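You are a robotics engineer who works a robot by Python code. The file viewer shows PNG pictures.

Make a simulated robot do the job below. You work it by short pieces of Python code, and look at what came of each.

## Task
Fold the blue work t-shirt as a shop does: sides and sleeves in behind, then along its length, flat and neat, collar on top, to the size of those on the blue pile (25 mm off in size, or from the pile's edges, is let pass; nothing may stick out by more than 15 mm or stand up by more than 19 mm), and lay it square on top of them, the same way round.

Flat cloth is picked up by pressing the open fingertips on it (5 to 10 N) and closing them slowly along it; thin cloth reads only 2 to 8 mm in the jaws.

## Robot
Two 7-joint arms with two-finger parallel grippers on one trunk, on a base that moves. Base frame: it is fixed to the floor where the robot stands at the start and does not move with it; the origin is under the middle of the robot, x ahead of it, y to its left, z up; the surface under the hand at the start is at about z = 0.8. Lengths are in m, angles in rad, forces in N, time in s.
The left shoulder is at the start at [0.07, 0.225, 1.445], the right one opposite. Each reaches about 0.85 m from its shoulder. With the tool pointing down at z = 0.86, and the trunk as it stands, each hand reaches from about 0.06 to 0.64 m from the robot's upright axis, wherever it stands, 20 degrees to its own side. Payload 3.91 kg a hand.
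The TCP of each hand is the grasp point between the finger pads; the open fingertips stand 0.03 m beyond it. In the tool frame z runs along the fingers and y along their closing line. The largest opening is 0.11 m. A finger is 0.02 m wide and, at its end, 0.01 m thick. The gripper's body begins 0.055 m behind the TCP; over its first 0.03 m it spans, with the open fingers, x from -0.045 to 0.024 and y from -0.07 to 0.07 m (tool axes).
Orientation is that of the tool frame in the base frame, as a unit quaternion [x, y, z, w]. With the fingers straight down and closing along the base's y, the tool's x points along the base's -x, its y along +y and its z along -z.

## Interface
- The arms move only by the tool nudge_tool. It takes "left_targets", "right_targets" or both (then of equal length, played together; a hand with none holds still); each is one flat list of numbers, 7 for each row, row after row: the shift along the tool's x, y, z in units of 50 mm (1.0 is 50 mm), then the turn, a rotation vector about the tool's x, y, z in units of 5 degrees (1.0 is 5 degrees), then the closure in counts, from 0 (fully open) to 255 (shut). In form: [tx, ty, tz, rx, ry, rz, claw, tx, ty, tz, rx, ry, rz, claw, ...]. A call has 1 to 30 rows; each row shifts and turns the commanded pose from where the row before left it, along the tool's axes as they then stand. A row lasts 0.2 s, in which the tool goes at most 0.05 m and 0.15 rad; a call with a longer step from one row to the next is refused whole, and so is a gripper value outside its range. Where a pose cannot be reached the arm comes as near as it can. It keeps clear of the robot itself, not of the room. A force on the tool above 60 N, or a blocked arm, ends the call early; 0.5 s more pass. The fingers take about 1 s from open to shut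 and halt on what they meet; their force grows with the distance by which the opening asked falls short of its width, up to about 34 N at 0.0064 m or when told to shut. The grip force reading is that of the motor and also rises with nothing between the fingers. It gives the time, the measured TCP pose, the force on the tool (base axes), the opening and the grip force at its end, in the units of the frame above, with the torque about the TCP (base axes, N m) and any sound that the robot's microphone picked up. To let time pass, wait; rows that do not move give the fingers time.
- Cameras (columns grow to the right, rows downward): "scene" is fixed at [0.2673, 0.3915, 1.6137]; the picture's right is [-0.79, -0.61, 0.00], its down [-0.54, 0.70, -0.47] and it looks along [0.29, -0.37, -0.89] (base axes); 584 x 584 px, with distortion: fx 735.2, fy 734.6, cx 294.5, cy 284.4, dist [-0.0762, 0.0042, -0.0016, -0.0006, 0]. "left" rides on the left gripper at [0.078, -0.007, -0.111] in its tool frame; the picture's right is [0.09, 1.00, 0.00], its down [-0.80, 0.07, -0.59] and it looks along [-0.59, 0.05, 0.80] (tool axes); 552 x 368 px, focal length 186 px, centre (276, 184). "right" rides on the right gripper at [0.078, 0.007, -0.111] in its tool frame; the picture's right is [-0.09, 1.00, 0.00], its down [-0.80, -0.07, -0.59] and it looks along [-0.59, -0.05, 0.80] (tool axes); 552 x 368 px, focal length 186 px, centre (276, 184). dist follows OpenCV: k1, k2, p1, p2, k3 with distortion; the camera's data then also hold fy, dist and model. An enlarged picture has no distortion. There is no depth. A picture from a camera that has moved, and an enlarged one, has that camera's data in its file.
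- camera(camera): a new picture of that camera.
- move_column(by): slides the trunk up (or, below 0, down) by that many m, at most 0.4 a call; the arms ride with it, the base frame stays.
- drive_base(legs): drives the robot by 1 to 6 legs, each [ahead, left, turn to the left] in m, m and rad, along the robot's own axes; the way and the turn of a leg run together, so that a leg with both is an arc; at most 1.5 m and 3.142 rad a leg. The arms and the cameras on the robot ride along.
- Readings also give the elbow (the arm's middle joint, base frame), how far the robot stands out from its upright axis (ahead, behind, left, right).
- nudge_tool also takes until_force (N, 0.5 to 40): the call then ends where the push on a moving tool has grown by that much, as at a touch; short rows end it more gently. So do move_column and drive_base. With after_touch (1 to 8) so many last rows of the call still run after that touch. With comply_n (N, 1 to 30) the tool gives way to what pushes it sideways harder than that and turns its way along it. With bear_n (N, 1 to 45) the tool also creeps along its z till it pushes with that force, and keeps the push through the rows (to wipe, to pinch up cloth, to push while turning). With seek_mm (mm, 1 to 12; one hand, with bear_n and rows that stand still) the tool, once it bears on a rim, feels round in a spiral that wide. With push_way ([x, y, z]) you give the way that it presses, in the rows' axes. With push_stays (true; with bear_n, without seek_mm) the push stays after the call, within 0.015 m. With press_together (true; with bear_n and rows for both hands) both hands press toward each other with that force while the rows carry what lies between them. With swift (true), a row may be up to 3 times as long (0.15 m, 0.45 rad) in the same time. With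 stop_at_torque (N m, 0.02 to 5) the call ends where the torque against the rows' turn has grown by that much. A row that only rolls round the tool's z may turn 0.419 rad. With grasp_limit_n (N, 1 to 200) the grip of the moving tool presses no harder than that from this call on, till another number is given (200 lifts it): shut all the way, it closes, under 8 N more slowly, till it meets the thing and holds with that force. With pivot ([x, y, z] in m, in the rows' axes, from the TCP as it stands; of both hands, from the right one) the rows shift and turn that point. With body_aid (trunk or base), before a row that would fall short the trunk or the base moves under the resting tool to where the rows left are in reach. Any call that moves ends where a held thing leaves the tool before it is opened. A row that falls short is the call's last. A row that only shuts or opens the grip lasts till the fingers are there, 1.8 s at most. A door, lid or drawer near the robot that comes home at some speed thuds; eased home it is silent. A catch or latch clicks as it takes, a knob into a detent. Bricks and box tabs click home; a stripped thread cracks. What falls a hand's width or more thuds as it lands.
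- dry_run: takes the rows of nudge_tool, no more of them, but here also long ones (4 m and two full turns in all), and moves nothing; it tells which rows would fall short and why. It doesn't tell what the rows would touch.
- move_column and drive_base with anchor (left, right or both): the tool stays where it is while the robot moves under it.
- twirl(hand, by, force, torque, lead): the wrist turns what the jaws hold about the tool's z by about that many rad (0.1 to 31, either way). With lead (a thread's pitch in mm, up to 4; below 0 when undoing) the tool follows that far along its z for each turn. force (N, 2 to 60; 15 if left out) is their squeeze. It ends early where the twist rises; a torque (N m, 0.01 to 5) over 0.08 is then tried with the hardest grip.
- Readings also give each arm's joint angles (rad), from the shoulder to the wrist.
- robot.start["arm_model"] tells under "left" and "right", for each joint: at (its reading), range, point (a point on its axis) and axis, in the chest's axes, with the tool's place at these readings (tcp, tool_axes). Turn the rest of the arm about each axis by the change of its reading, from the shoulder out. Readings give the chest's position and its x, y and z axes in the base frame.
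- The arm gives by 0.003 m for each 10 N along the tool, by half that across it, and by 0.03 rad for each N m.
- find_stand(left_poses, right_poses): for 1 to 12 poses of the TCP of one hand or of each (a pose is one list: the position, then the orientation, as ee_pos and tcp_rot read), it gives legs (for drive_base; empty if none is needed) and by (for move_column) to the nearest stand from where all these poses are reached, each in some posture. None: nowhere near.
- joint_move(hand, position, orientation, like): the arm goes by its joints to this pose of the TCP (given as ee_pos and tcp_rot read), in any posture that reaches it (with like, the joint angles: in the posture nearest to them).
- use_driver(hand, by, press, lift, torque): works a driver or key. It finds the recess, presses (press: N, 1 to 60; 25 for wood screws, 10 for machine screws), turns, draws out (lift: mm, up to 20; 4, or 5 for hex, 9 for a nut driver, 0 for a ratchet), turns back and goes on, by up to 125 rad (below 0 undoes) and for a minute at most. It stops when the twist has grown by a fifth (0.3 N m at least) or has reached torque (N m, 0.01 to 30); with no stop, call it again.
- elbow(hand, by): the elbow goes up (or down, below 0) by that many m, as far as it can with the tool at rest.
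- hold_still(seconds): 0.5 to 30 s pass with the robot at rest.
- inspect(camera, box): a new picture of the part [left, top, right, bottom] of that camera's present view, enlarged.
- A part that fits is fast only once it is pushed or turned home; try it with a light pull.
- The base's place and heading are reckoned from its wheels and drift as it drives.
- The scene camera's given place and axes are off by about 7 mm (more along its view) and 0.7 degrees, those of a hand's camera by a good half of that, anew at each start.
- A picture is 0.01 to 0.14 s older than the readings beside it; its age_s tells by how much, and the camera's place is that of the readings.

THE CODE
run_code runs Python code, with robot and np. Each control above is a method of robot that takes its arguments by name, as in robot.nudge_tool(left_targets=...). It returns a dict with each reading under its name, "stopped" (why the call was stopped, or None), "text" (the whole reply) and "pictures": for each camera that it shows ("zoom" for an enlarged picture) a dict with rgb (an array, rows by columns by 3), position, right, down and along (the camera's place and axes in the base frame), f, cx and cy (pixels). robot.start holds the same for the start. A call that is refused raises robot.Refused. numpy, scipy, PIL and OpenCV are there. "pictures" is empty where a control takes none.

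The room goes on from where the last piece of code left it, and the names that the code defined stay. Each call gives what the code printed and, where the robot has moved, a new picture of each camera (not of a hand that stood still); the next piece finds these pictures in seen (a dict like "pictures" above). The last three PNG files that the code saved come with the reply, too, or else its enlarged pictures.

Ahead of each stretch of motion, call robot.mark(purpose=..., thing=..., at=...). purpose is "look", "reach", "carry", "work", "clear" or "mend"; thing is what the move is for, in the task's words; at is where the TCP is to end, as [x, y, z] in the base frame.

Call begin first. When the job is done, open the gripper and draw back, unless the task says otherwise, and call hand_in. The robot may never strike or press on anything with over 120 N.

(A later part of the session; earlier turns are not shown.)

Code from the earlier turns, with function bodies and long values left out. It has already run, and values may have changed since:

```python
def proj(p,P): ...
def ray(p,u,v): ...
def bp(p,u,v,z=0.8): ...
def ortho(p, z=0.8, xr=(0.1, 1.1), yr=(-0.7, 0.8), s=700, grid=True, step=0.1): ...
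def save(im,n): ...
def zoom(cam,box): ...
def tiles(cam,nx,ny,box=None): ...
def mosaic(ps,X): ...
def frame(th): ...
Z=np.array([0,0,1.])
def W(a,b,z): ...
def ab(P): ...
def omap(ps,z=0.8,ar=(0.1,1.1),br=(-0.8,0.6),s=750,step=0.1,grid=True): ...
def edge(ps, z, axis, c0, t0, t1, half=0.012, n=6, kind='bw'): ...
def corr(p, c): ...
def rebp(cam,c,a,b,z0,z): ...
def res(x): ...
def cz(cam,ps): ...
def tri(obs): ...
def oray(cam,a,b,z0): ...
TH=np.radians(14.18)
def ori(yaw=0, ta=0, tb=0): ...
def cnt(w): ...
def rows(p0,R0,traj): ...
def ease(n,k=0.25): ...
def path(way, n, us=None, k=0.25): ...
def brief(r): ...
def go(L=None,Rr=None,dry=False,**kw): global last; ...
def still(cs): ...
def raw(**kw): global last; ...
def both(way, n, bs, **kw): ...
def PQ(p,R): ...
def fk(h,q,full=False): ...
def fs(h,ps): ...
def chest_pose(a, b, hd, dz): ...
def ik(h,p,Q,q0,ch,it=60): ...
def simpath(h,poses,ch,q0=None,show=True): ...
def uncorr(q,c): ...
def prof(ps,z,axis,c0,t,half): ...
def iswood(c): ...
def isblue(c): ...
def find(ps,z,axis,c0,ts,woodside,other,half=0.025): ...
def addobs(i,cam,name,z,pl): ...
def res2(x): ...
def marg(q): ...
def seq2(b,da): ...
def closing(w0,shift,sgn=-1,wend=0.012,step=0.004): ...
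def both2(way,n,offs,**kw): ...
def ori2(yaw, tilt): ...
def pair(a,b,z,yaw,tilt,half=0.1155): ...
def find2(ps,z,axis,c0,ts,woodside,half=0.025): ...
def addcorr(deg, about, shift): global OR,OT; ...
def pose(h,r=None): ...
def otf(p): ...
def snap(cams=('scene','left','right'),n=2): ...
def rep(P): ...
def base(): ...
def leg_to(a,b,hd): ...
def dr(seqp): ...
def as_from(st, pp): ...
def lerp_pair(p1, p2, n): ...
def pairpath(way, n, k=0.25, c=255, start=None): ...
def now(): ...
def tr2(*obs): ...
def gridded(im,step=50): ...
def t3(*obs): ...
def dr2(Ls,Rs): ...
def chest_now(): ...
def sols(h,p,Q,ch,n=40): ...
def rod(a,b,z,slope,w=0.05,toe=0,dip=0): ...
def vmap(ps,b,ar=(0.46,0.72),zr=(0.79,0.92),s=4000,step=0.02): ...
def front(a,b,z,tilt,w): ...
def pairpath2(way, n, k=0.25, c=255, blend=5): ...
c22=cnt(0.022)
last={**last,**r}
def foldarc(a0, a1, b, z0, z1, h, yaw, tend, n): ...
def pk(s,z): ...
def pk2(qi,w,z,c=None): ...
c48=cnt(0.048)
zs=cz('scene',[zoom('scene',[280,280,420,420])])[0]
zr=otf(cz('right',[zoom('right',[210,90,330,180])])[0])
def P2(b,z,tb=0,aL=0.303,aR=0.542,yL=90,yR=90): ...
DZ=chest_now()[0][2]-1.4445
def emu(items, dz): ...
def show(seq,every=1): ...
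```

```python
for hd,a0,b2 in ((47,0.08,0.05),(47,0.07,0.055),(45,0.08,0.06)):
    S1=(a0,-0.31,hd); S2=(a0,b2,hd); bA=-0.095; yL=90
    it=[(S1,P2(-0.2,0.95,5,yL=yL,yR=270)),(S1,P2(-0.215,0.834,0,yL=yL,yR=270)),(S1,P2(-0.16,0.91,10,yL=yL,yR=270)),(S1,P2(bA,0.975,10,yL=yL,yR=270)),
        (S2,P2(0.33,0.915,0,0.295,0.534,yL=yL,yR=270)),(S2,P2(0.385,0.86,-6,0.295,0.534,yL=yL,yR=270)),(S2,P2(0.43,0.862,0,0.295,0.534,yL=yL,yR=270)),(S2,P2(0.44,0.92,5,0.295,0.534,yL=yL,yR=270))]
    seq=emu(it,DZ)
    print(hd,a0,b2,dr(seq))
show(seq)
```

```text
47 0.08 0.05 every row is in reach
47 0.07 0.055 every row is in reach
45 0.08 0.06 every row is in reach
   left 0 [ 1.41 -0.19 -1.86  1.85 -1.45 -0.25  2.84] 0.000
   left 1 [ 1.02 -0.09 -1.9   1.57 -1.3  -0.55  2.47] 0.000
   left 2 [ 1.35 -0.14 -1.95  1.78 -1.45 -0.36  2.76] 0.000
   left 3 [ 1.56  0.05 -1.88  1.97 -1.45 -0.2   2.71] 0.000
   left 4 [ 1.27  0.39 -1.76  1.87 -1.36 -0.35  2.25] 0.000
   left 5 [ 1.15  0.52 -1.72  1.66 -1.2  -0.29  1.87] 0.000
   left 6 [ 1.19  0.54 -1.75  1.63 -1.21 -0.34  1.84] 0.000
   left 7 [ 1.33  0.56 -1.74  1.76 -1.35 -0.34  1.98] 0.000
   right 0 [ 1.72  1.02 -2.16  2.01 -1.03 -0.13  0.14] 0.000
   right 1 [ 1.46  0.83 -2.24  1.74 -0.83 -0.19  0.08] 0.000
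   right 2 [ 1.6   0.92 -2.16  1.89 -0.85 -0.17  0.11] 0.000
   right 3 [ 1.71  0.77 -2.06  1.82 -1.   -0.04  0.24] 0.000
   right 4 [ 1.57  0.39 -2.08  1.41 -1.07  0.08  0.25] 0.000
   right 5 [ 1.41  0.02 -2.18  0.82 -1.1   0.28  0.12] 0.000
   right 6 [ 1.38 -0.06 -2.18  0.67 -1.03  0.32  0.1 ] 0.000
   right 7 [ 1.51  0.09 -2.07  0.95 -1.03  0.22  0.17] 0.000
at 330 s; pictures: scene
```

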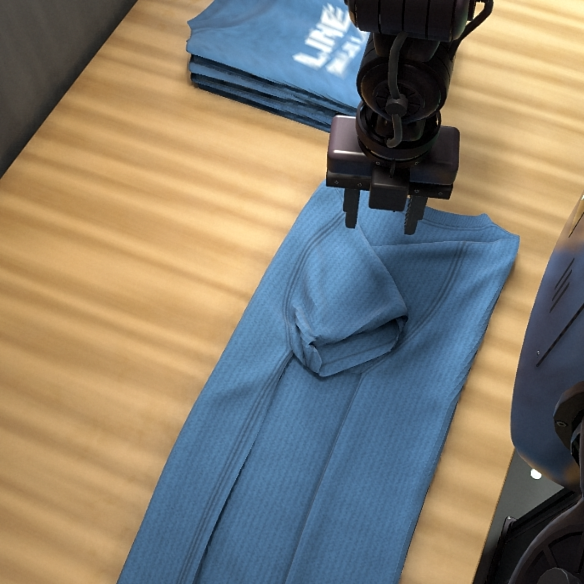

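```python
robot.mark(purpose="reach",thing="blue work t-shirt: shoulder corners",at=rep(W(0.543,-0.215,0.834)))
leg=leg_to(0.08,-0.31,46); print(leg)
r=robot.drive_base(legs=[leg]); last={**last,**r}; brief(last); print(ab(base()[0]),np.degrees(base()[1]-TH))
pl,Rl=pose('left'); pr,Rr_=pose('right'); c28=cnt(0.029)
Lw=path([(pl,Rl,c22),(W(0.21,-0.02,0.96),ori(yaw=-20,tb=4),c28),(W(0.303,-0.205,0.905),ori(yaw=-90),c28)],22,us=[0,0.5,1])
Rw=path([(pr,Rr_,c48),(W(0.47,-0.20,0.98),ori(yaw=257),c28),(W(0.543,-0.205,0.905),ori(yaw=270),c28)],22,us=[0,0.5,1])
for nm,w_,p0,R0 in(('R',Rw,pr,Rr_),('L',Lw,pl,Rl)):
    rr=np.array(rows(p0,R0,w_)).reshape(-1,7); print(nm,np.linalg.norm(rr[:,:3],axis=1).max()*0.05,np.radians(np.linalg.norm(rr[:,3:6],axis=1).max()*5))
d=go(Lw,Rw,dry=True)
```

```text
[-0.21266449462404902, -0.30647826002953765, 0.8197211499721959]
t=332.6 stopped=None
 left: ab=[0.0092 0.1466 0.9303] z^=[ 0.11  0.13 -0.98] x^=[-0.75  0.66  0.  ] F=[1.7 1.3 3.7] w=0.022 g=0.1 q=[0.499, 1.738, -1.187, 2.281, -0.768, -0.38, 0.436] elb=[-0.26  0.08  1.36]
 right: ab=[ 0.3656 -0.1841  1.0198] z^=[-0.  0. -1.] x^=[ 0.89 -0.45 -0.  ] F=[ 1.   1.3 -0.7] w=0.0479 g=0.0 q=[1.78, 0.646, -1.955, 2.421, -1.274, -0.084, 1.456] elb=[ 0.59 -0.35  1.37]
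[ 0.08162165 -0.31164078  0.        ] 47.16189251997193
R 0.012903749200637332 0.026647910742964104
L 0.03057344002014822 0.1355986209482979
every row is in reach
at 333 s; pictures: scene, right, left
```

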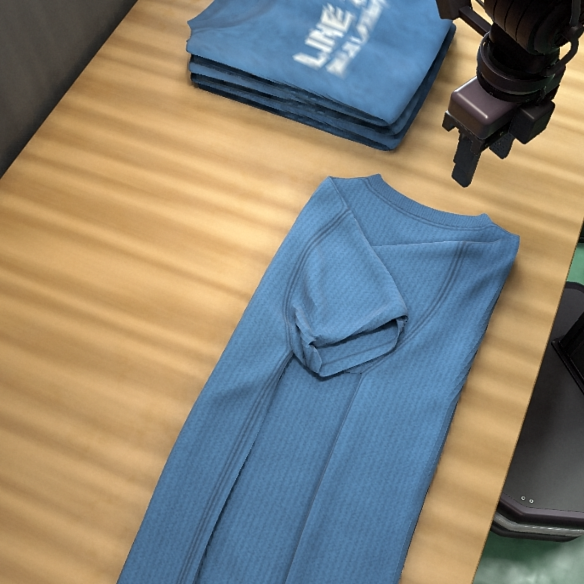

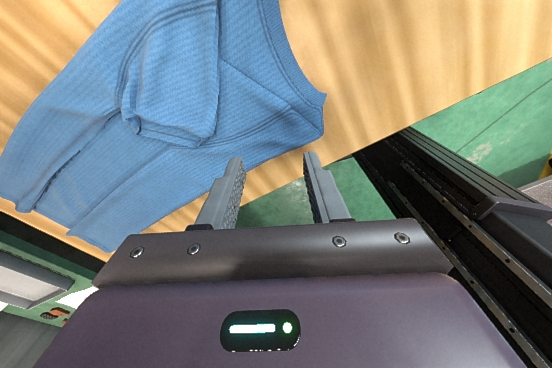

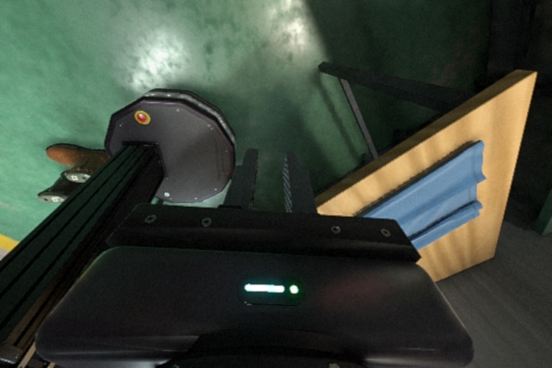

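```python
ps=snap(('scene','right'),2)
a1=omap(ps['scene'],z=0.803,ar=(0.18,0.6),br=(-0.34,0.0),s=1700,step=0.02); a2=omap(ps['right'],z=0.803,ar=(0.18,0.6),br=(-0.34,0.0),s=1700,step=0.02)
save(np.hstack([a1,a2]),'a.png')
save(omap(ps['right'],z=0.8,ar=(0.12,0.32),br=(-0.7,0.3),s=1200,step=0.05),'b.png')
```

```text
at 333 s; pictures: a.png, b.png
```

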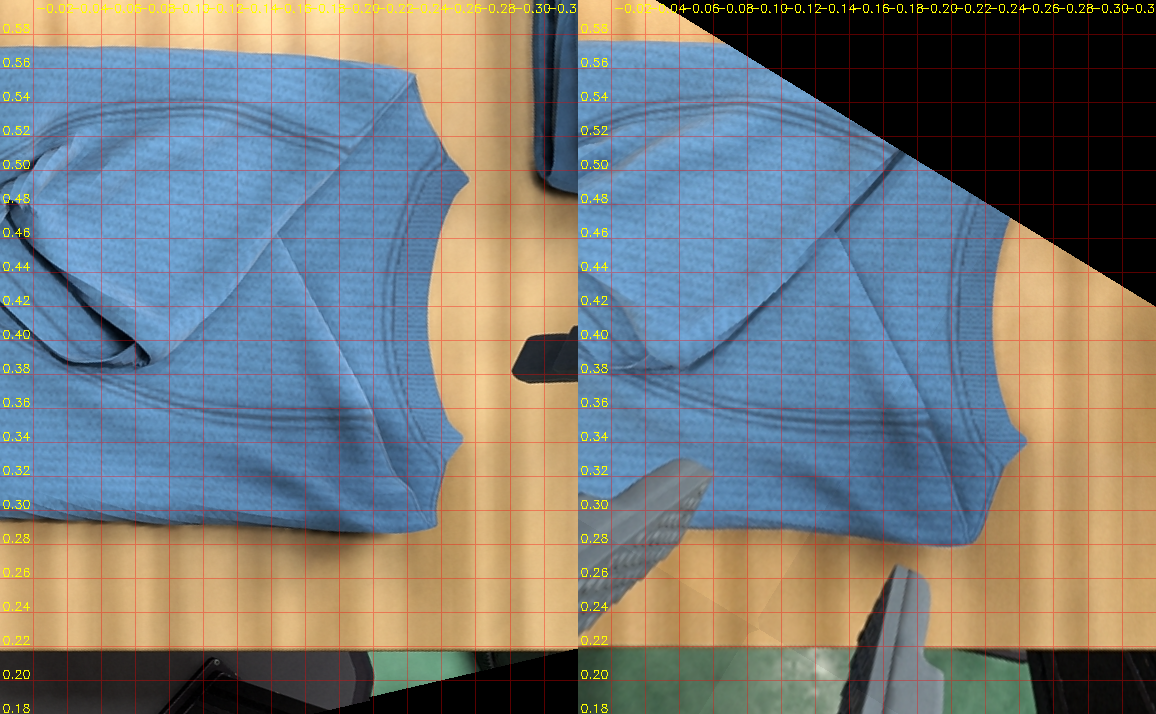

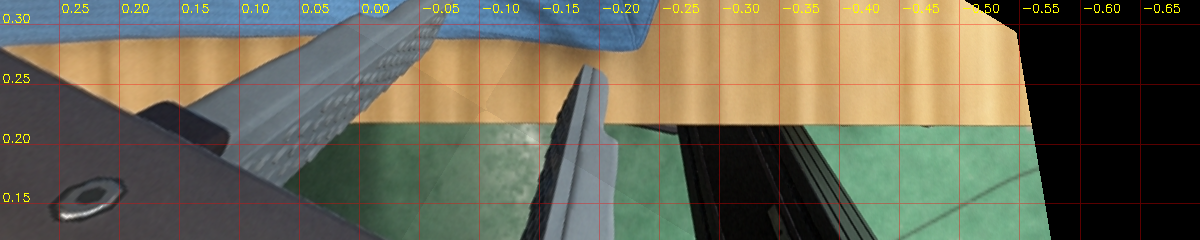

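```python
Lw=path([(pl,Rl,c22),(W(0.21,-0.02,0.96),ori(yaw=-20,tb=4),c28),(W(0.295,-0.20,0.91),ori(yaw=-80),c28),(W(0.304,-0.2165,0.868),ori(yaw=-90),c28)],25,us=[0,0.45,0.87,1],k=0.18)
Rw=path([(pr,Rr_,c48),(W(0.47,-0.20,0.98),ori(yaw=257),c28),(W(0.535,-0.213,0.905),ori(yaw=268),c28),(W(0.541,-0.2155,0.868),ori(yaw=270),c28)],25,us=[0,0.45,0.85,1],k=0.18)
d=go(Lw,Rw,dry=True)
if 'every row' in d['text']:
    r=go(Lw,Rw)
    ps=snap(('left','right'),2)
    a1=omap(ps['left'],z=0.812,ar=(0.25,0.39),br=(-0.29,-0.15),s=4000,step=0.01); a2=omap(ps['right'],z=0.81,ar=(0.47,0.61),br=(-0.29,-0.15),s=4000,step=0.01)
    save(np.hstack([a1,a2]),'a.png')
```

```text
every row is in reach
t=338.7 stopped=None
 left: ab=[ 0.3032 -0.2155  0.8683] z^=[-0.  0. -1.] x^=[ 1. -0. -0.] F=[3.7 2.5 3. ] w=0.0289 g=0.1 q=[1.325, -0.243, -2.073, 1.712, -1.168, -0.298, -0.445] elb=[0.22 0.03 1.25]
 right: ab=[ 0.5408 -0.2147  0.8683] z^=[-0.  0. -1.] x^=[ 1.  0. -0.] F=[ 1.2  0.9 -0.7] w=0.0296 g=0.1 q=[1.473, 0.986, -2.136, 1.887, -0.962, -0.243, 0.096] elb=[ 0.6  -0.45  1.3 ]
at 339 s; pictures: scene, right, left, a.png
```

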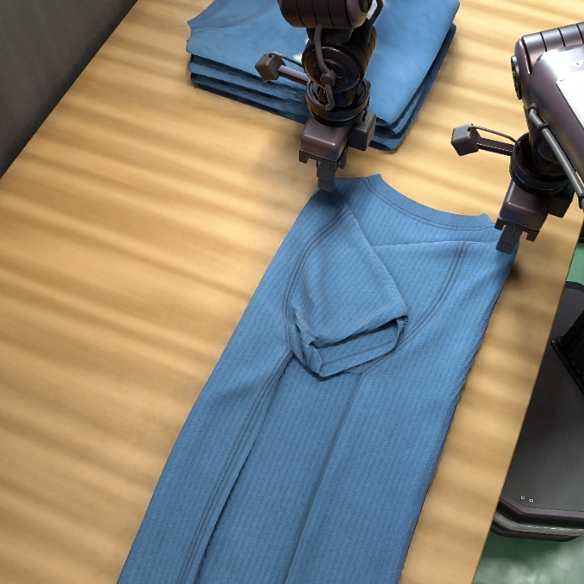

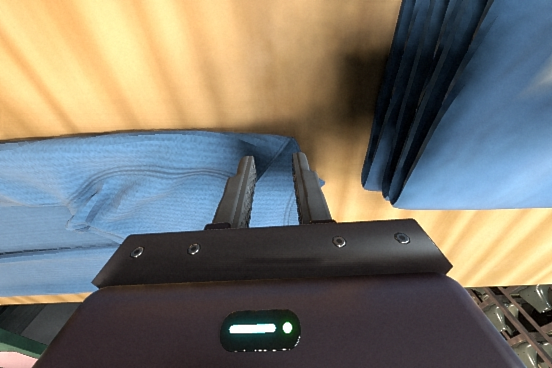

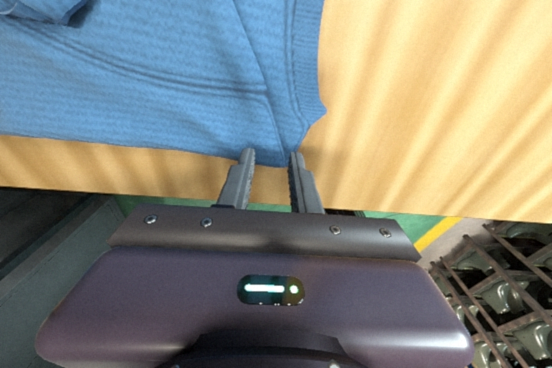

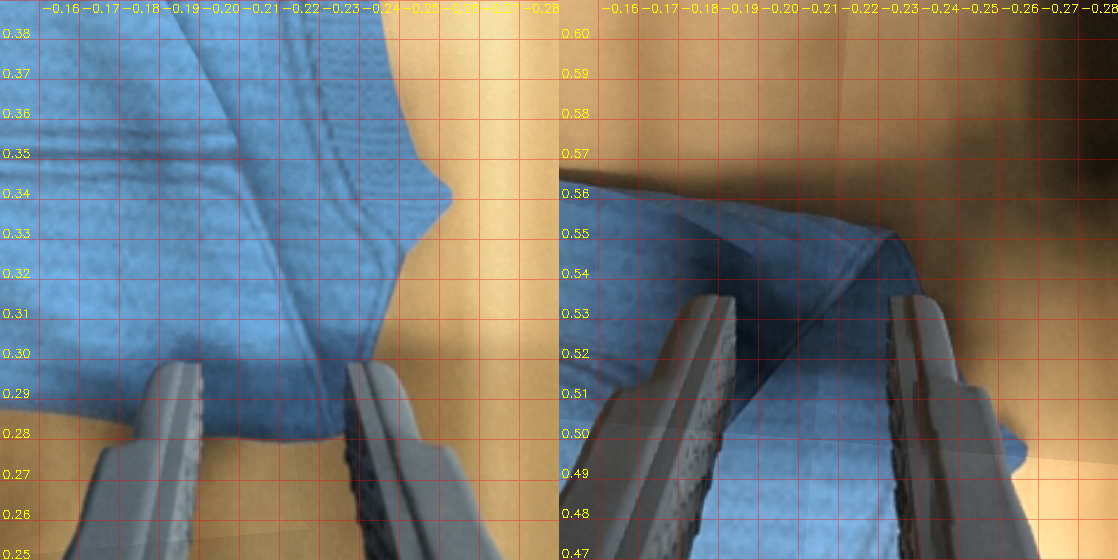

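```python
pl,Rl=pose('left'); pr,Rr_=pose('right')
r=go(path([(pl,Rl,c28),(W(0.302,-0.2165,0.838),ori(yaw=-90),c28)],6),path([(pr,Rr_,c28),(W(0.541,-0.213,0.838),ori(yaw=270),c28)],6))
r=raw(left_targets=still([c28]*7),right_targets=still([c28]*7),bear_n=8)
cl=closing(0.029,1,sgn=-1,step=0.004,wend=0.013)
r=raw(left_targets=cl,right_targets=cl,bear_n=8,grasp_limit_n=200)
for h in('left','right'):
    if last[h+'_grip_force']<25: r=raw(**{h+'_targets':still([255]*3)},grasp_limit_n=30)
z2=zoom('right',[190,80,360,230]); z3=zoom('left',[190,80,360,230])
```

```text
t=340.4 stopped=None
 left: ab=[ 0.3026 -0.217   0.8379] z^=[ 0.01 -0.   -1.  ] x^=[ 1.   -0.    0.01] F=[2.  3.2 5.5] w=0.0289 g=0.1 q=[1.216, -0.222, -2.098, 1.632, -1.141, -0.379, -0.538] elb=[0.21 0.02 1.22]
 right: ab=[ 0.5417 -0.2134  0.838 ] z^=[ 0. -0. -1.] x^=[ 1.   -0.01  0.  ] F=[ 1.1  0.7 -0.3] w=0.0289 g=0.0 q=[1.398, 0.937, -2.147, 1.803, -0.887, -0.257, 0.072] elb=[ 0.6  -0.44  1.28]
t=342.1 stopped=None
 left: ab=[ 0.3023 -0.2171  0.8353] z^=[ 0.01 -0.   -1.  ] x^=[ 1.   -0.    0.01] F=[1.8 2.4 5.6] w=0.0289 g=0.2 q=[1.211, -0.225, -2.103, 1.621, -1.136, -0.379, -0.543] elb=[0.21 0.02 1.21]
 right: ab=[ 0.5414 -0.2127  0.8341] z^=[ 0.  0. -1.] x^=[ 1.   -0.01  0.  ] F=[ 0.2 -0.7  8.6] w=0.0285 g=0.0 q=[1.388, 0.93, -2.147, 1.791, -0.873, -0.257, 0.065] elb=[ 0.6  -0.44  1.28]
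t=343.9 stopped=None
 left: ab=[ 0.3025 -0.2058  0.8344] z^=[ 0.   -0.01 -1.  ] x^=[ 1. -0.  0.] F=[ 2.4 -0.1  8. ] w=0.0034 g=6.2 q=[1.225, -0.185, -2.105, 1.637, -1.112, -0.37, -0.576] elb=[0.21 0.03 1.22]
 right: ab=[ 0.5413 -0.2016  0.8342] z^=[-0.  0. -1.] x^=[ 1. -0. -0.] F=[ 1.1 -1.6  7.6] w=0.0038 g=6.2 q=[1.384, 0.892, -2.131, 1.761, -0.89, -0.241, 0.08] elb=[ 0.6  -0.43  1.28]
t=344.6 stopped=None
 left: ab=[ 0.3023 -0.2059  0.8344] z^=[ 0.   -0.01 -1.  ] x^=[ 1. -0.  0.] F=[2.9 0.5 8.9] w=0.0023 g=34.3 q=[1.223, -0.19, -2.105, 1.632, -1.117, -0.368, -0.572] elb=[0.21 0.03 1.22]
 right: ab=[ 0.5412 -0.2012  0.8341] z^=[-0. -0. -1.] x^=[ 1. -0. -0.] F=[ 1.1 -2.5  9.9] w=0.0038 g=6.6 q=[1.382, 0.89, -2.131, 1.759, -0.892, -0.241, 0.08] elb=[ 0.6  -0.43  1.28]
t=345.3 stopped=None
 left: ab=[ 0.3024 -0.2058  0.8344] z^=[ 0.   -0.01 -1.  ] x^=[ 1. -0.  0.] F=[2.4 0.3 9.1] w=0.0023 g=34.0 q=[1.223, -0.19, -2.105, 1.634, -1.119, -0.367, -0.572] elb=[0.21 0.03 1.22]
 right: ab=[ 0.5412 -0.2005  0.8342] z^=[-0.  0. -1.] x^=[ 1. -0. -0.] F=[ 1.1 -1.8  7.2] w=0.0023 g=34.8 q=[1.384, 0.89, -2.131, 1.759, -0.892, -0.241, 0.08] elb=[ 0.6  -0.43  1.28]
at 345 s; pictures: scene, right, left, 960_zoom.png, 961_zoom.png
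```

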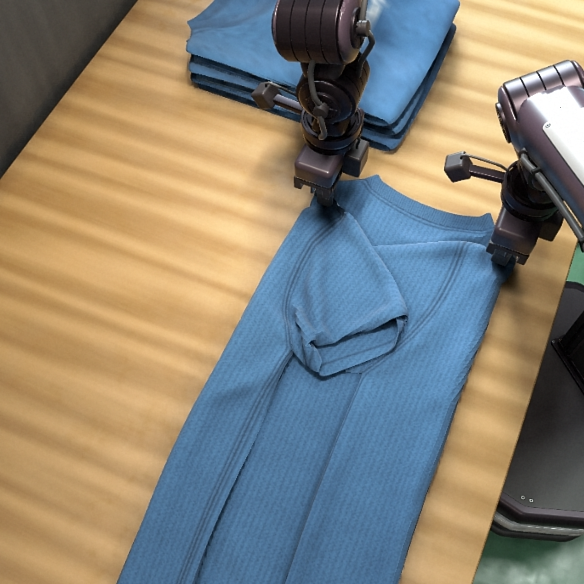

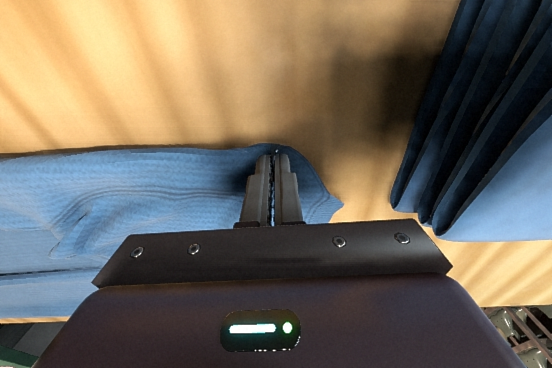

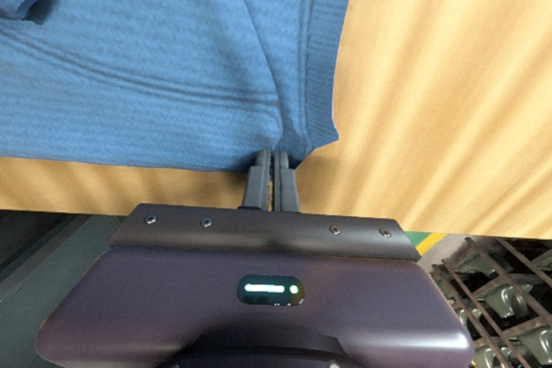

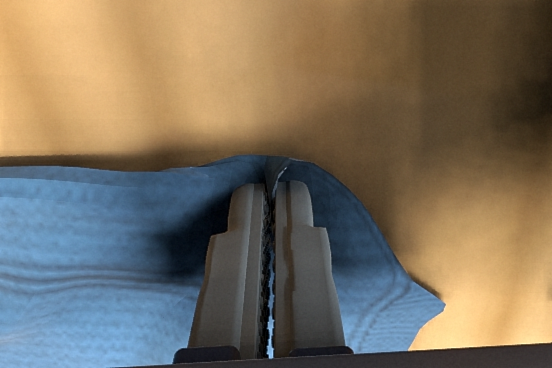

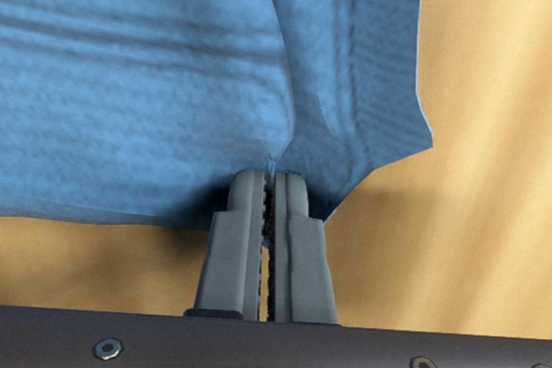

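```python
pl,Rl=pose('left'); pr,Rr_=pose('right')
def two(way,n,aL,aR,yL=-90,yR=270,dbL=0,dbR=0,c=255,**kw):
    out=[]
    for h,a_,y_,db in(('left',aL,yL,dbL),('right',aR,yR,dbR)):
        p,R=pose(h)
        out.append(path([(p,R,c)]+[(W(a_+da,b+db,z),ori(yaw=y_,tb=tb),c) for da,b,z,tb in way],n,**kw))
    return out
Lw,Rw=two([(0,-0.192,0.865,4),(-0.001,-0.15,0.925,10),(-0.002,-0.088,0.975,10)],12,0.3015,0.542,dbL=-0.002,dbR=0.002)
d=go(Lw,Rw,dry=True)
if 'every row' in d['text']:
    robot.mark(purpose="work",thing="blue work t-shirt: fold it along its length, collar half over the hem",at=rep(W(0.534,0.397,0.86)))
    r=go(Lw,Rw)
    save(zoom('scene',[220,130,560,470])['rgb'],'z.png')
```

```text
every row is in reach
t=348.3 stopped=None
 left: ab=[ 0.2997 -0.0893  0.973 ] z^=[-0.    0.17 -0.99] x^=[ 1. -0. -0.] F=[2.4 0.  2.4] w=0.0023 g=34.4 q=[1.78, -0.049, -2.046, 2.014, -1.208, -0.075, -0.384] elb=[0.19 0.08 1.38]
 right: ab=[ 0.5399 -0.0861  0.9717] z^=[ 0.    0.17 -0.98] x^=[ 1. -0.  0.] F=[ 0.8  0.8 -1.1] w=0.0023 g=34.2 q=[1.627, 0.833, -1.951, 1.859, -1.065, -0.11, 0.253] elb=[ 0.6  -0.41  1.33]
at 348 s; pictures: scene, right, left, z.png
```

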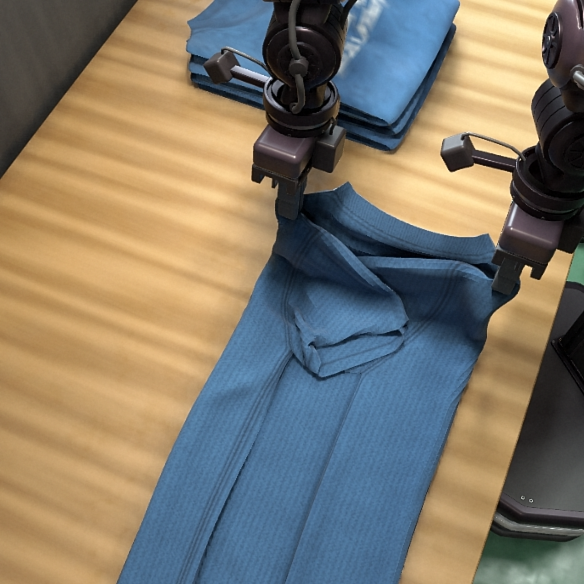

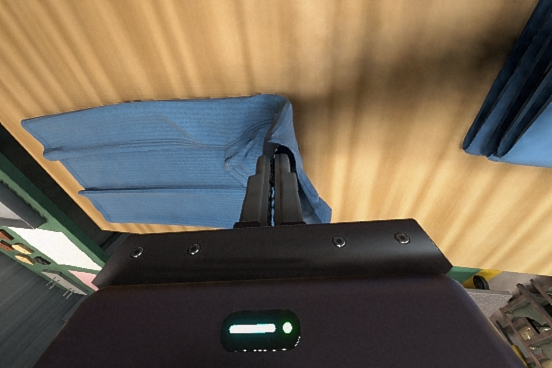

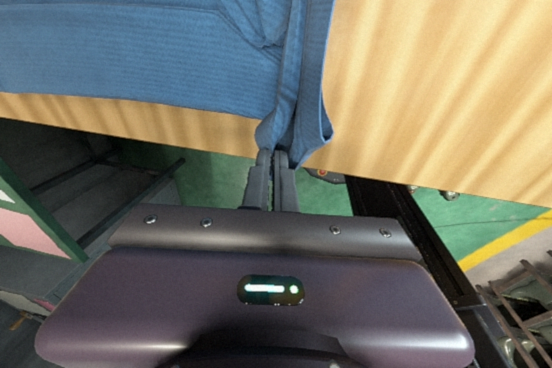

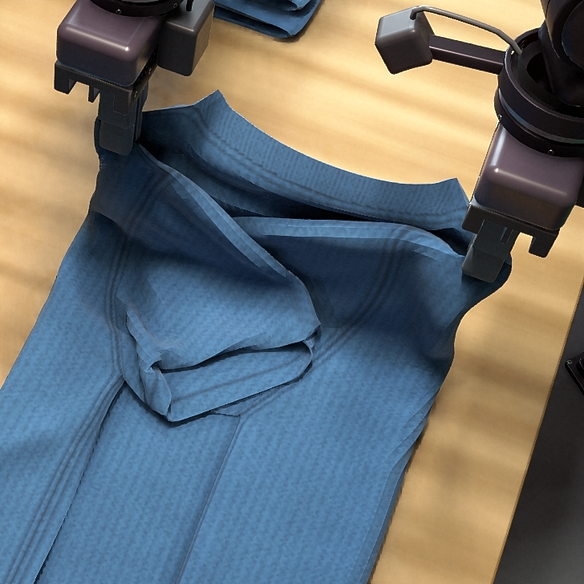

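```python
P_,h_=base(); a_,b_=ab(P_)[:2]
leg=leg_to(a_-0.004,b_+0.365,np.degrees(h_-TH)); print(leg)
r=robot.drive_base(legs=[leg]); last={**last,**r}; brief(last); print(ab(base()[0]),np.degrees(base()[1]-TH))
ps=snap(('scene','left','right'),2)
save(omap(ps['scene'],z=0.81,ar=(0.2,0.65),br=(-0.05,0.4),s=1700,step=0.02),'m_scene.png')
a1=omap(ps['left'],z=0.805,ar=(0.15,0.65),br=(0.0,0.55),s=1200,step=0.05); a2=omap(ps['right'],z=0.805,ar=(0.15,0.65),br=(0.0,0.55),s=1200,step=0.05)
save(np.hstack([a1,a2]),'a.png')
```

```text
[0.2654283665704967, 0.25057689881495077, 0.0]
t=351.5 stopped=None
 left: ab=[0.2936 0.2734 0.9727] z^=[ 0.    0.17 -0.98] x^=[ 1.   -0.01  0.  ] F=[3.1 0.7 2.6] w=0.0023 g=34.2 q=[1.78, -0.045, -2.047, 2.019, -1.206, -0.084, -0.382] elb=[0.19 0.44 1.38]
 right: ab=[0.5338 0.2742 0.9712] z^=[ 0.    0.17 -0.99] x^=[ 1.   -0.01  0.  ] F=[ 1.3  1.6 -1. ] w=0.0023 g=34.0 q=[1.625, 0.831, -1.951, 1.857, -1.065, -0.11, 0.253] elb=[ 0.59 -0.05  1.33]
[0.08041817 0.04900956 0.        ] 47.333779858511164
at 351 s; pictures: scene, right, left, m_scene.png, a.png
```

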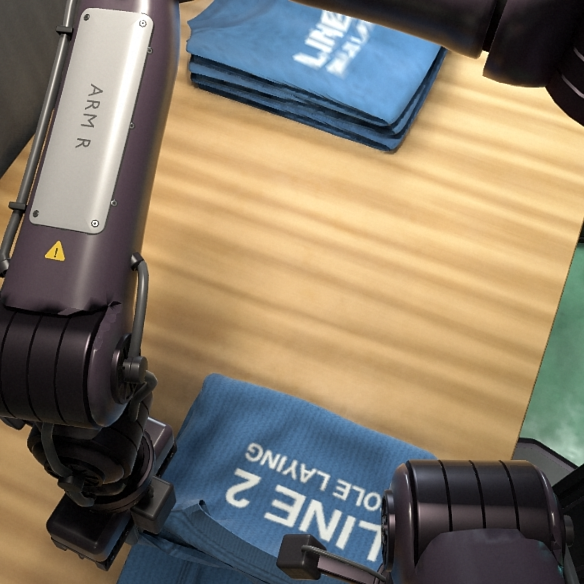

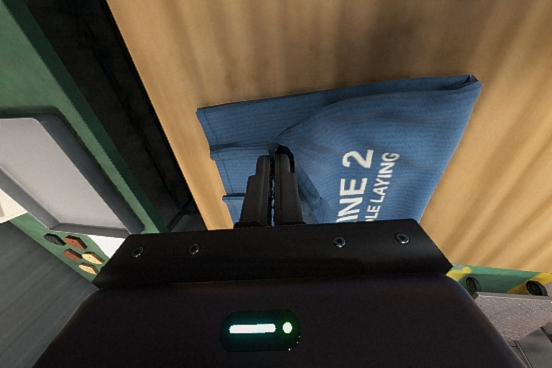

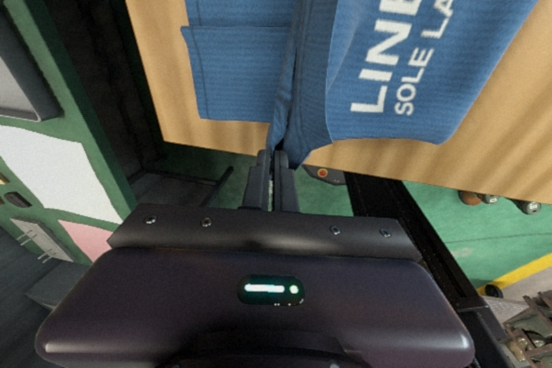

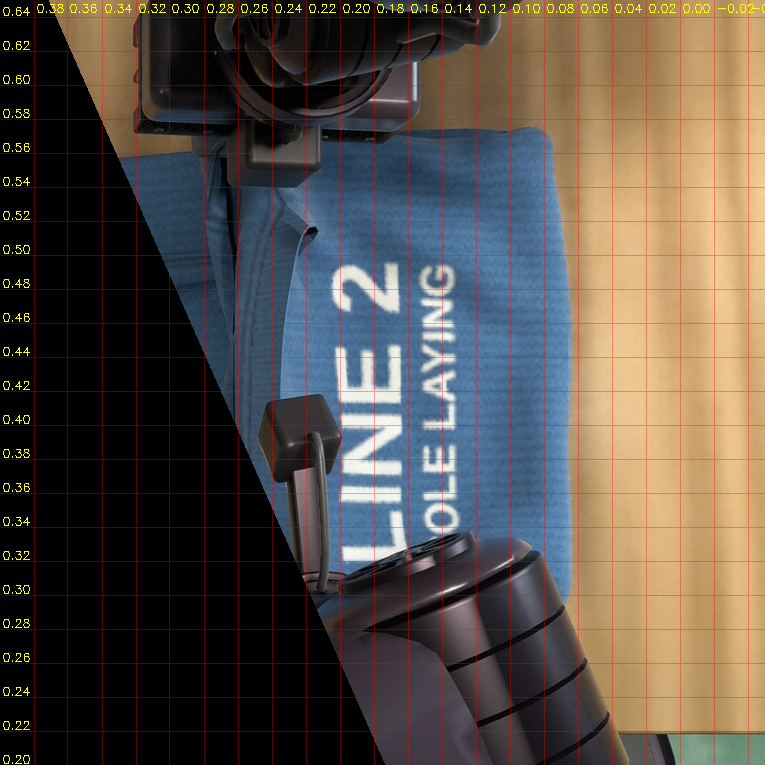

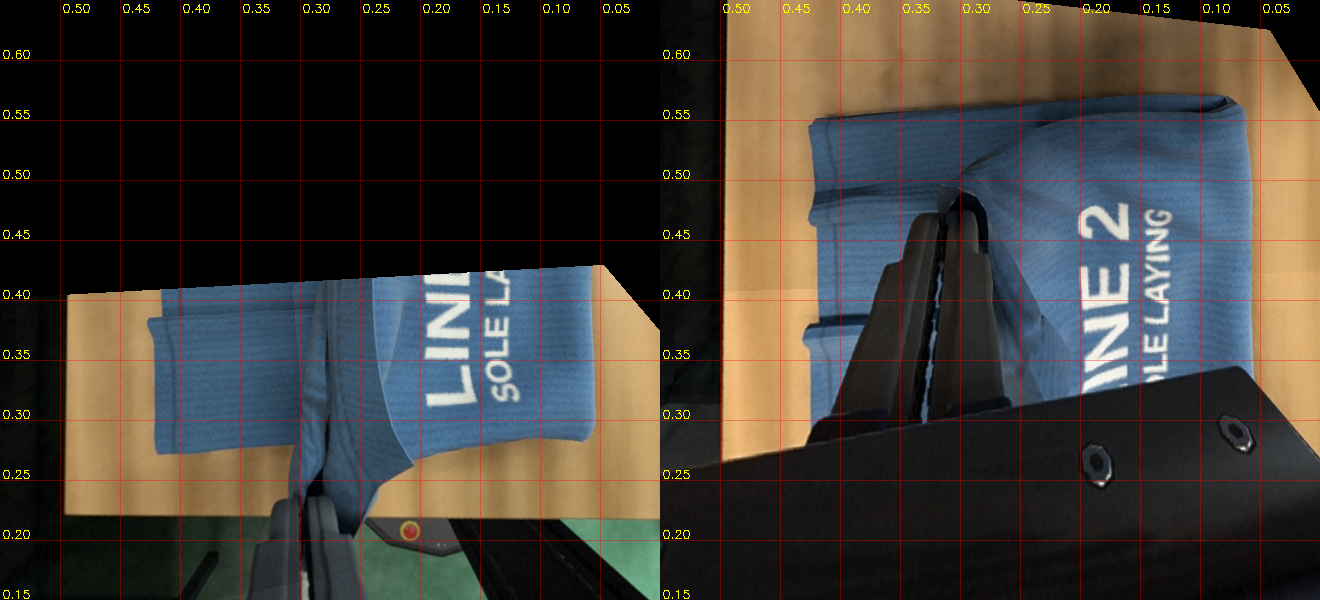

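```python
Lw,Rw=two([(0,0.315,0.935,3),(0,0.362,0.888,-6),(0,0.388,0.863,-10)],12,0.2935,0.533,dbL=-0.001,dbR=0.002)
d=go(Lw,Rw,dry=True)
if 'every row' in d['text']:
    r=go(Lw,Rw)
    ps=snap(('scene','left','right'),2)
    save(omap(ps['scene'],z=0.82,ar=(0.2,0.65),br=(-0.05,0.4),s=1700,step=0.02),'m_scene.png')
    a1=omap(ps['left'],z=0.815,ar=(0.22,0.62),br=(0.2,0.52),s=1900,step=0.02); a2=omap(ps['right'],z=0.815,ar=(0.22,0.62),br=(0.2,0.52),s=1900,step=0.02)
    save(np.hstack([a1,a2]),'a.png')
```

```text
every row is in reach
t=355.0 stopped=None
 left: ab=[0.294  0.3855 0.8633] z^=[-0.   -0.17 -0.99] x^=[ 1.  0. -0.] F=[1.8 3.3 1.9] w=0.0023 g=34.5 q=[1.543, 0.36, -2.238, 1.689, -0.819, 0.047, -1.091] elb=[0.09 0.52 1.3 ]
 right: ab=[0.5335 0.3889 0.863 ] z^=[-0.   -0.17 -0.99] x^=[ 1. -0. -0.] F=[ 0.1  1.1 -0.1] w=0.0019 g=33.5 q=[1.36, -0.026, -2.11, 0.661, -1.236, 0.274, 0.024] elb=[0.47 0.17 1.25]
at 355 s; pictures: scene, right, left, m_scene.png, a.png
```

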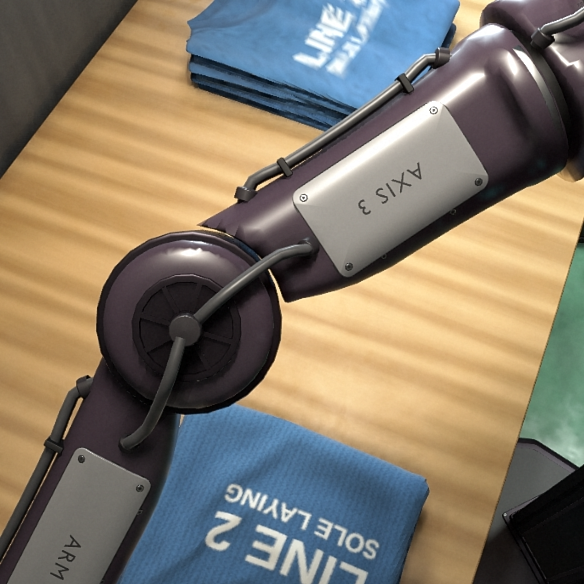

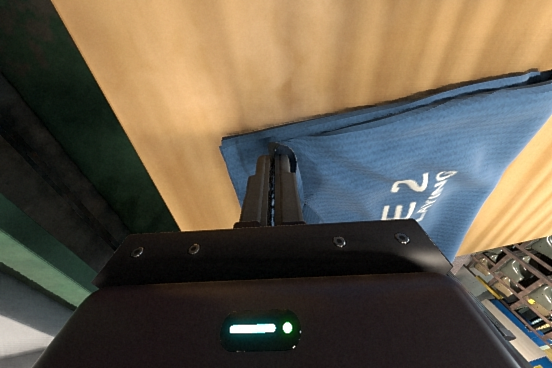

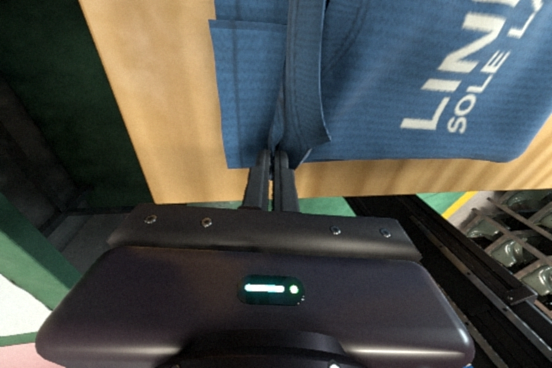

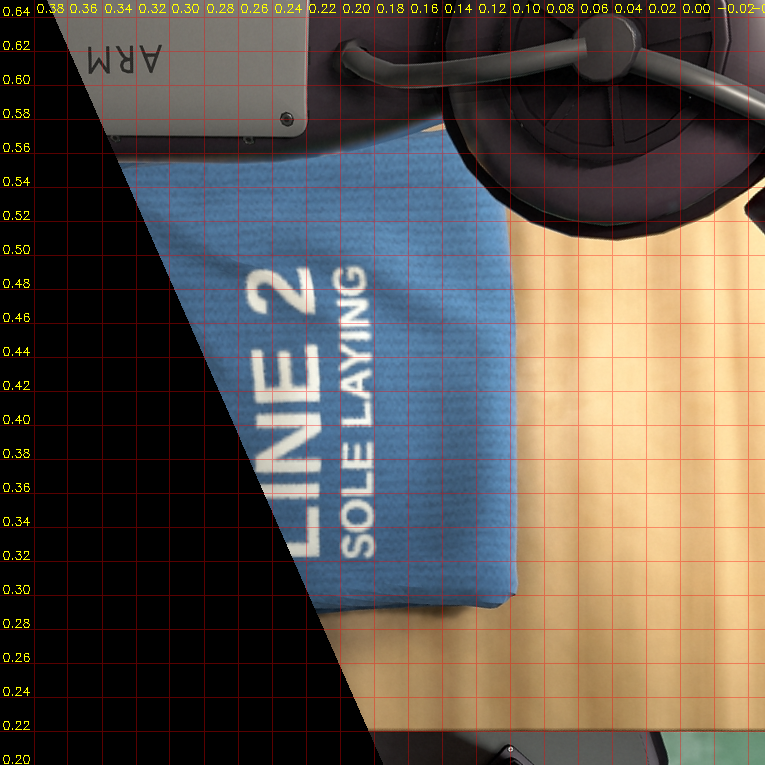

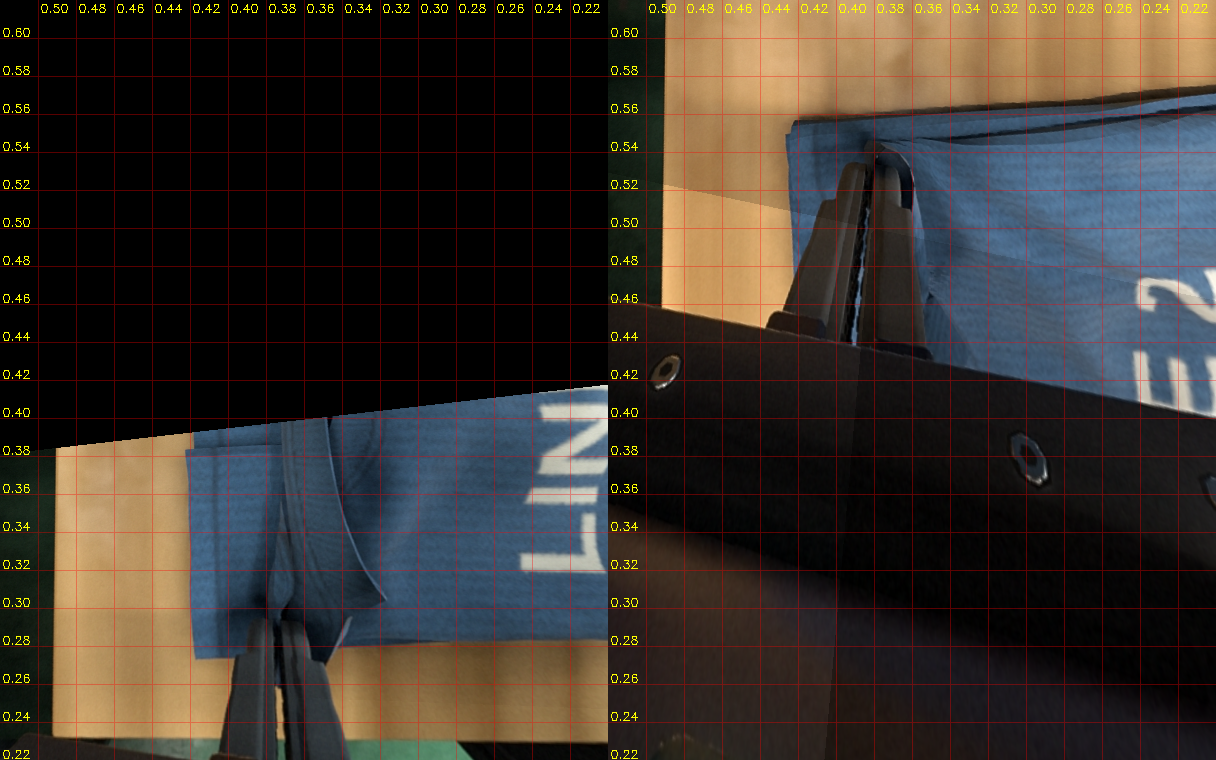

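```python
Lw,Rw=two([(0,0.399,0.859,-3)],5,0.2925,0.535,dbL=0.0,dbR=0.001)
c16=cnt(0.016)
L2=[(Lw[-1][0],Lw[-1][1],c16)]; R2=[(Rw[-1][0],Rw[-1][1],c16)]
for out,a_,y_,st0 in((L2,0.2925,-90,Lw[-1]),(R2,0.535,270,Rw[-1])):
    out+=path([(st0[0],st0[1],c16),(W(a_,0.418,0.866),ori(yaw=y_,tb=2),c16),(W(a_,0.432,0.895),ori(yaw=y_,tb=6),c16),(W(a_,0.425,0.96),ori(yaw=y_,tb=6),c22)],11)
d=go(Lw+L2,Rw+R2,dry=True)
if 'every row' in d['text']:
    r=go(Lw,Rw)
    robot.mark(purpose="clear",thing="blue work t-shirt: shoulders",at=rep(R2[-1][0]))
    r=go(L2,R2,grasp_limit_n=200)
    ps=snap(('scene','left','right'),2)
    a1=omap(ps['left'],z=0.82,ar=(0.22,0.62),br=(0.05,0.52),s=1600,step=0.02); a2=omap(ps['right'],z=0.82,ar=(0.22,0.62),br=(0.05,0.52),s=1600,step=0.02)
    save(np.hstack([a1,a2]),'a.png')
```

```text
every row is in reach
t=356.9 stopped=None
 left: ab=[0.2929 0.3994 0.8588] z^=[ 0.   -0.06 -1.  ] x^=[ 1. -0.  0.] F=[1.7 0.8 3.8] w=0.0023 g=34.1 q=[1.513, 0.354, -2.204, 1.686, -0.895, -0.075, -1.087] elb=[0.1  0.52 1.3 ]
 right: ab=[0.5342 0.4003 0.8598] z^=[ 0.   -0.05 -1.  ] x^=[1. 0. 0.] F=[ 1.3 -0.2 -0.2] w=0.0023 g=34.3 q=[1.372, 0.082, -2.046, 0.824, -1.122, 0.168, 0.072] elb=[0.5  0.15 1.26]
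t=360.4 stopped=None
 left: ab=[0.2921 0.4246 0.9604] z^=[ 0.    0.11 -0.99] x^=[1. 0. 0.] F=[2.8 0.5 0.4] w=0.0213 g=0.1 q=[1.702, 0.422, -2.068, 1.894, -1.176, -0.117, -0.953] elb=[0.08 0.52 1.35]
 right: ab=[0.5354 0.4242 0.9601] z^=[-0.    0.11 -0.99] x^=[ 1.  0. -0.] F=[ 1.3  1.  -0.2] w=0.027 g=0.1 q=[1.56, 0.276, -1.92, 1.168, -1.133, 0.103, 0.176] elb=[0.54 0.11 1.32]
at 361 s; pictures: scene, right, left, a.png
```

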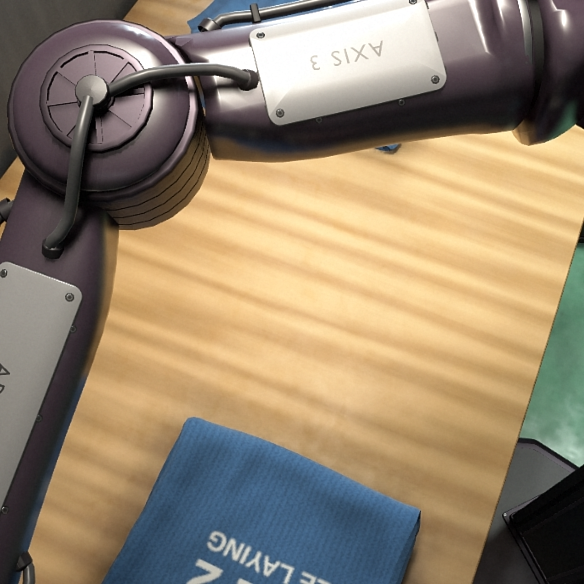

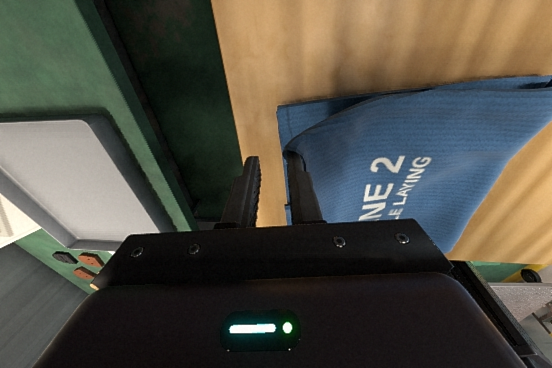

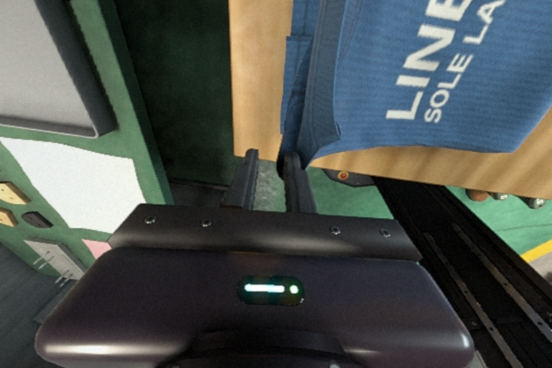

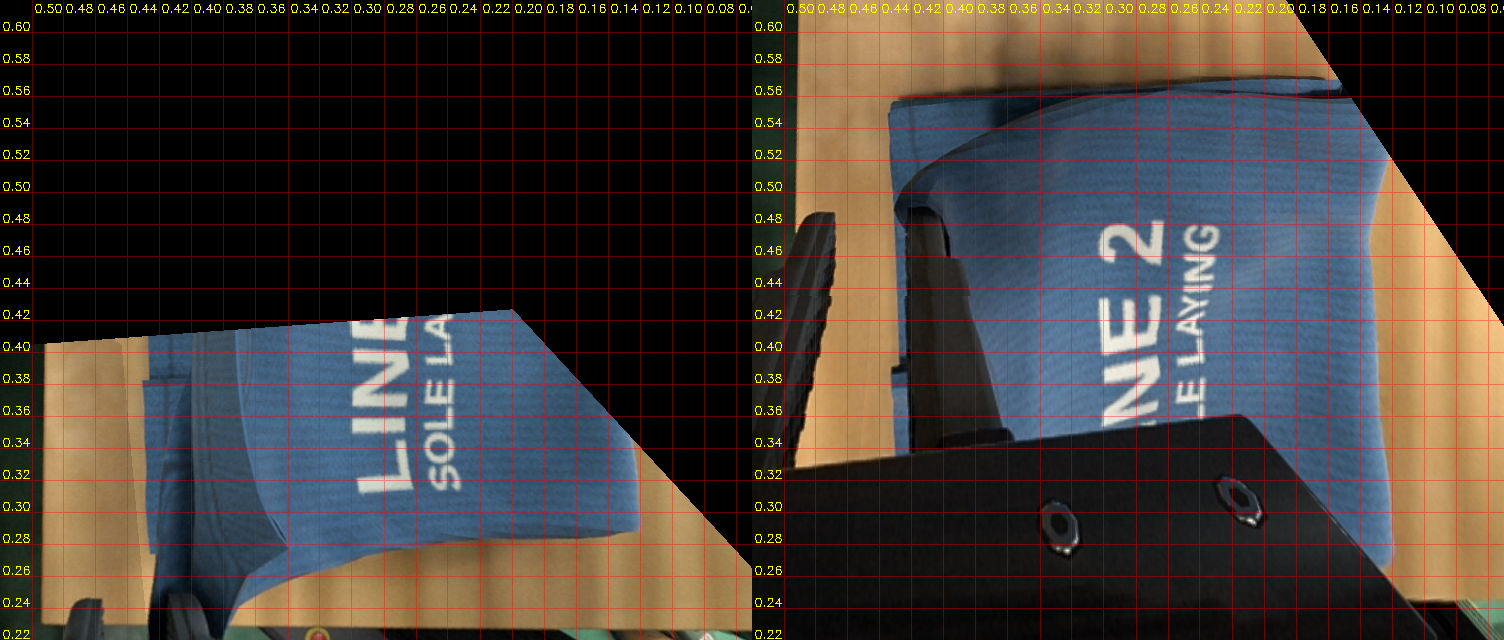

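```python
z2=zoom('right',[230,100,380,230]); z3=zoom('left',[230,100,380,230])
save(omap(ps['scene'],z=0.82,ar=(0.2,0.65),br=(-0.05,0.4),s=1700,step=0.02),'m_scene.png')
save(z2['rgb'],'a.png'); save(z3['rgb'],'b.png')
```

```text
at 361 s; pictures: m_scene.png, a.png, b.png
```

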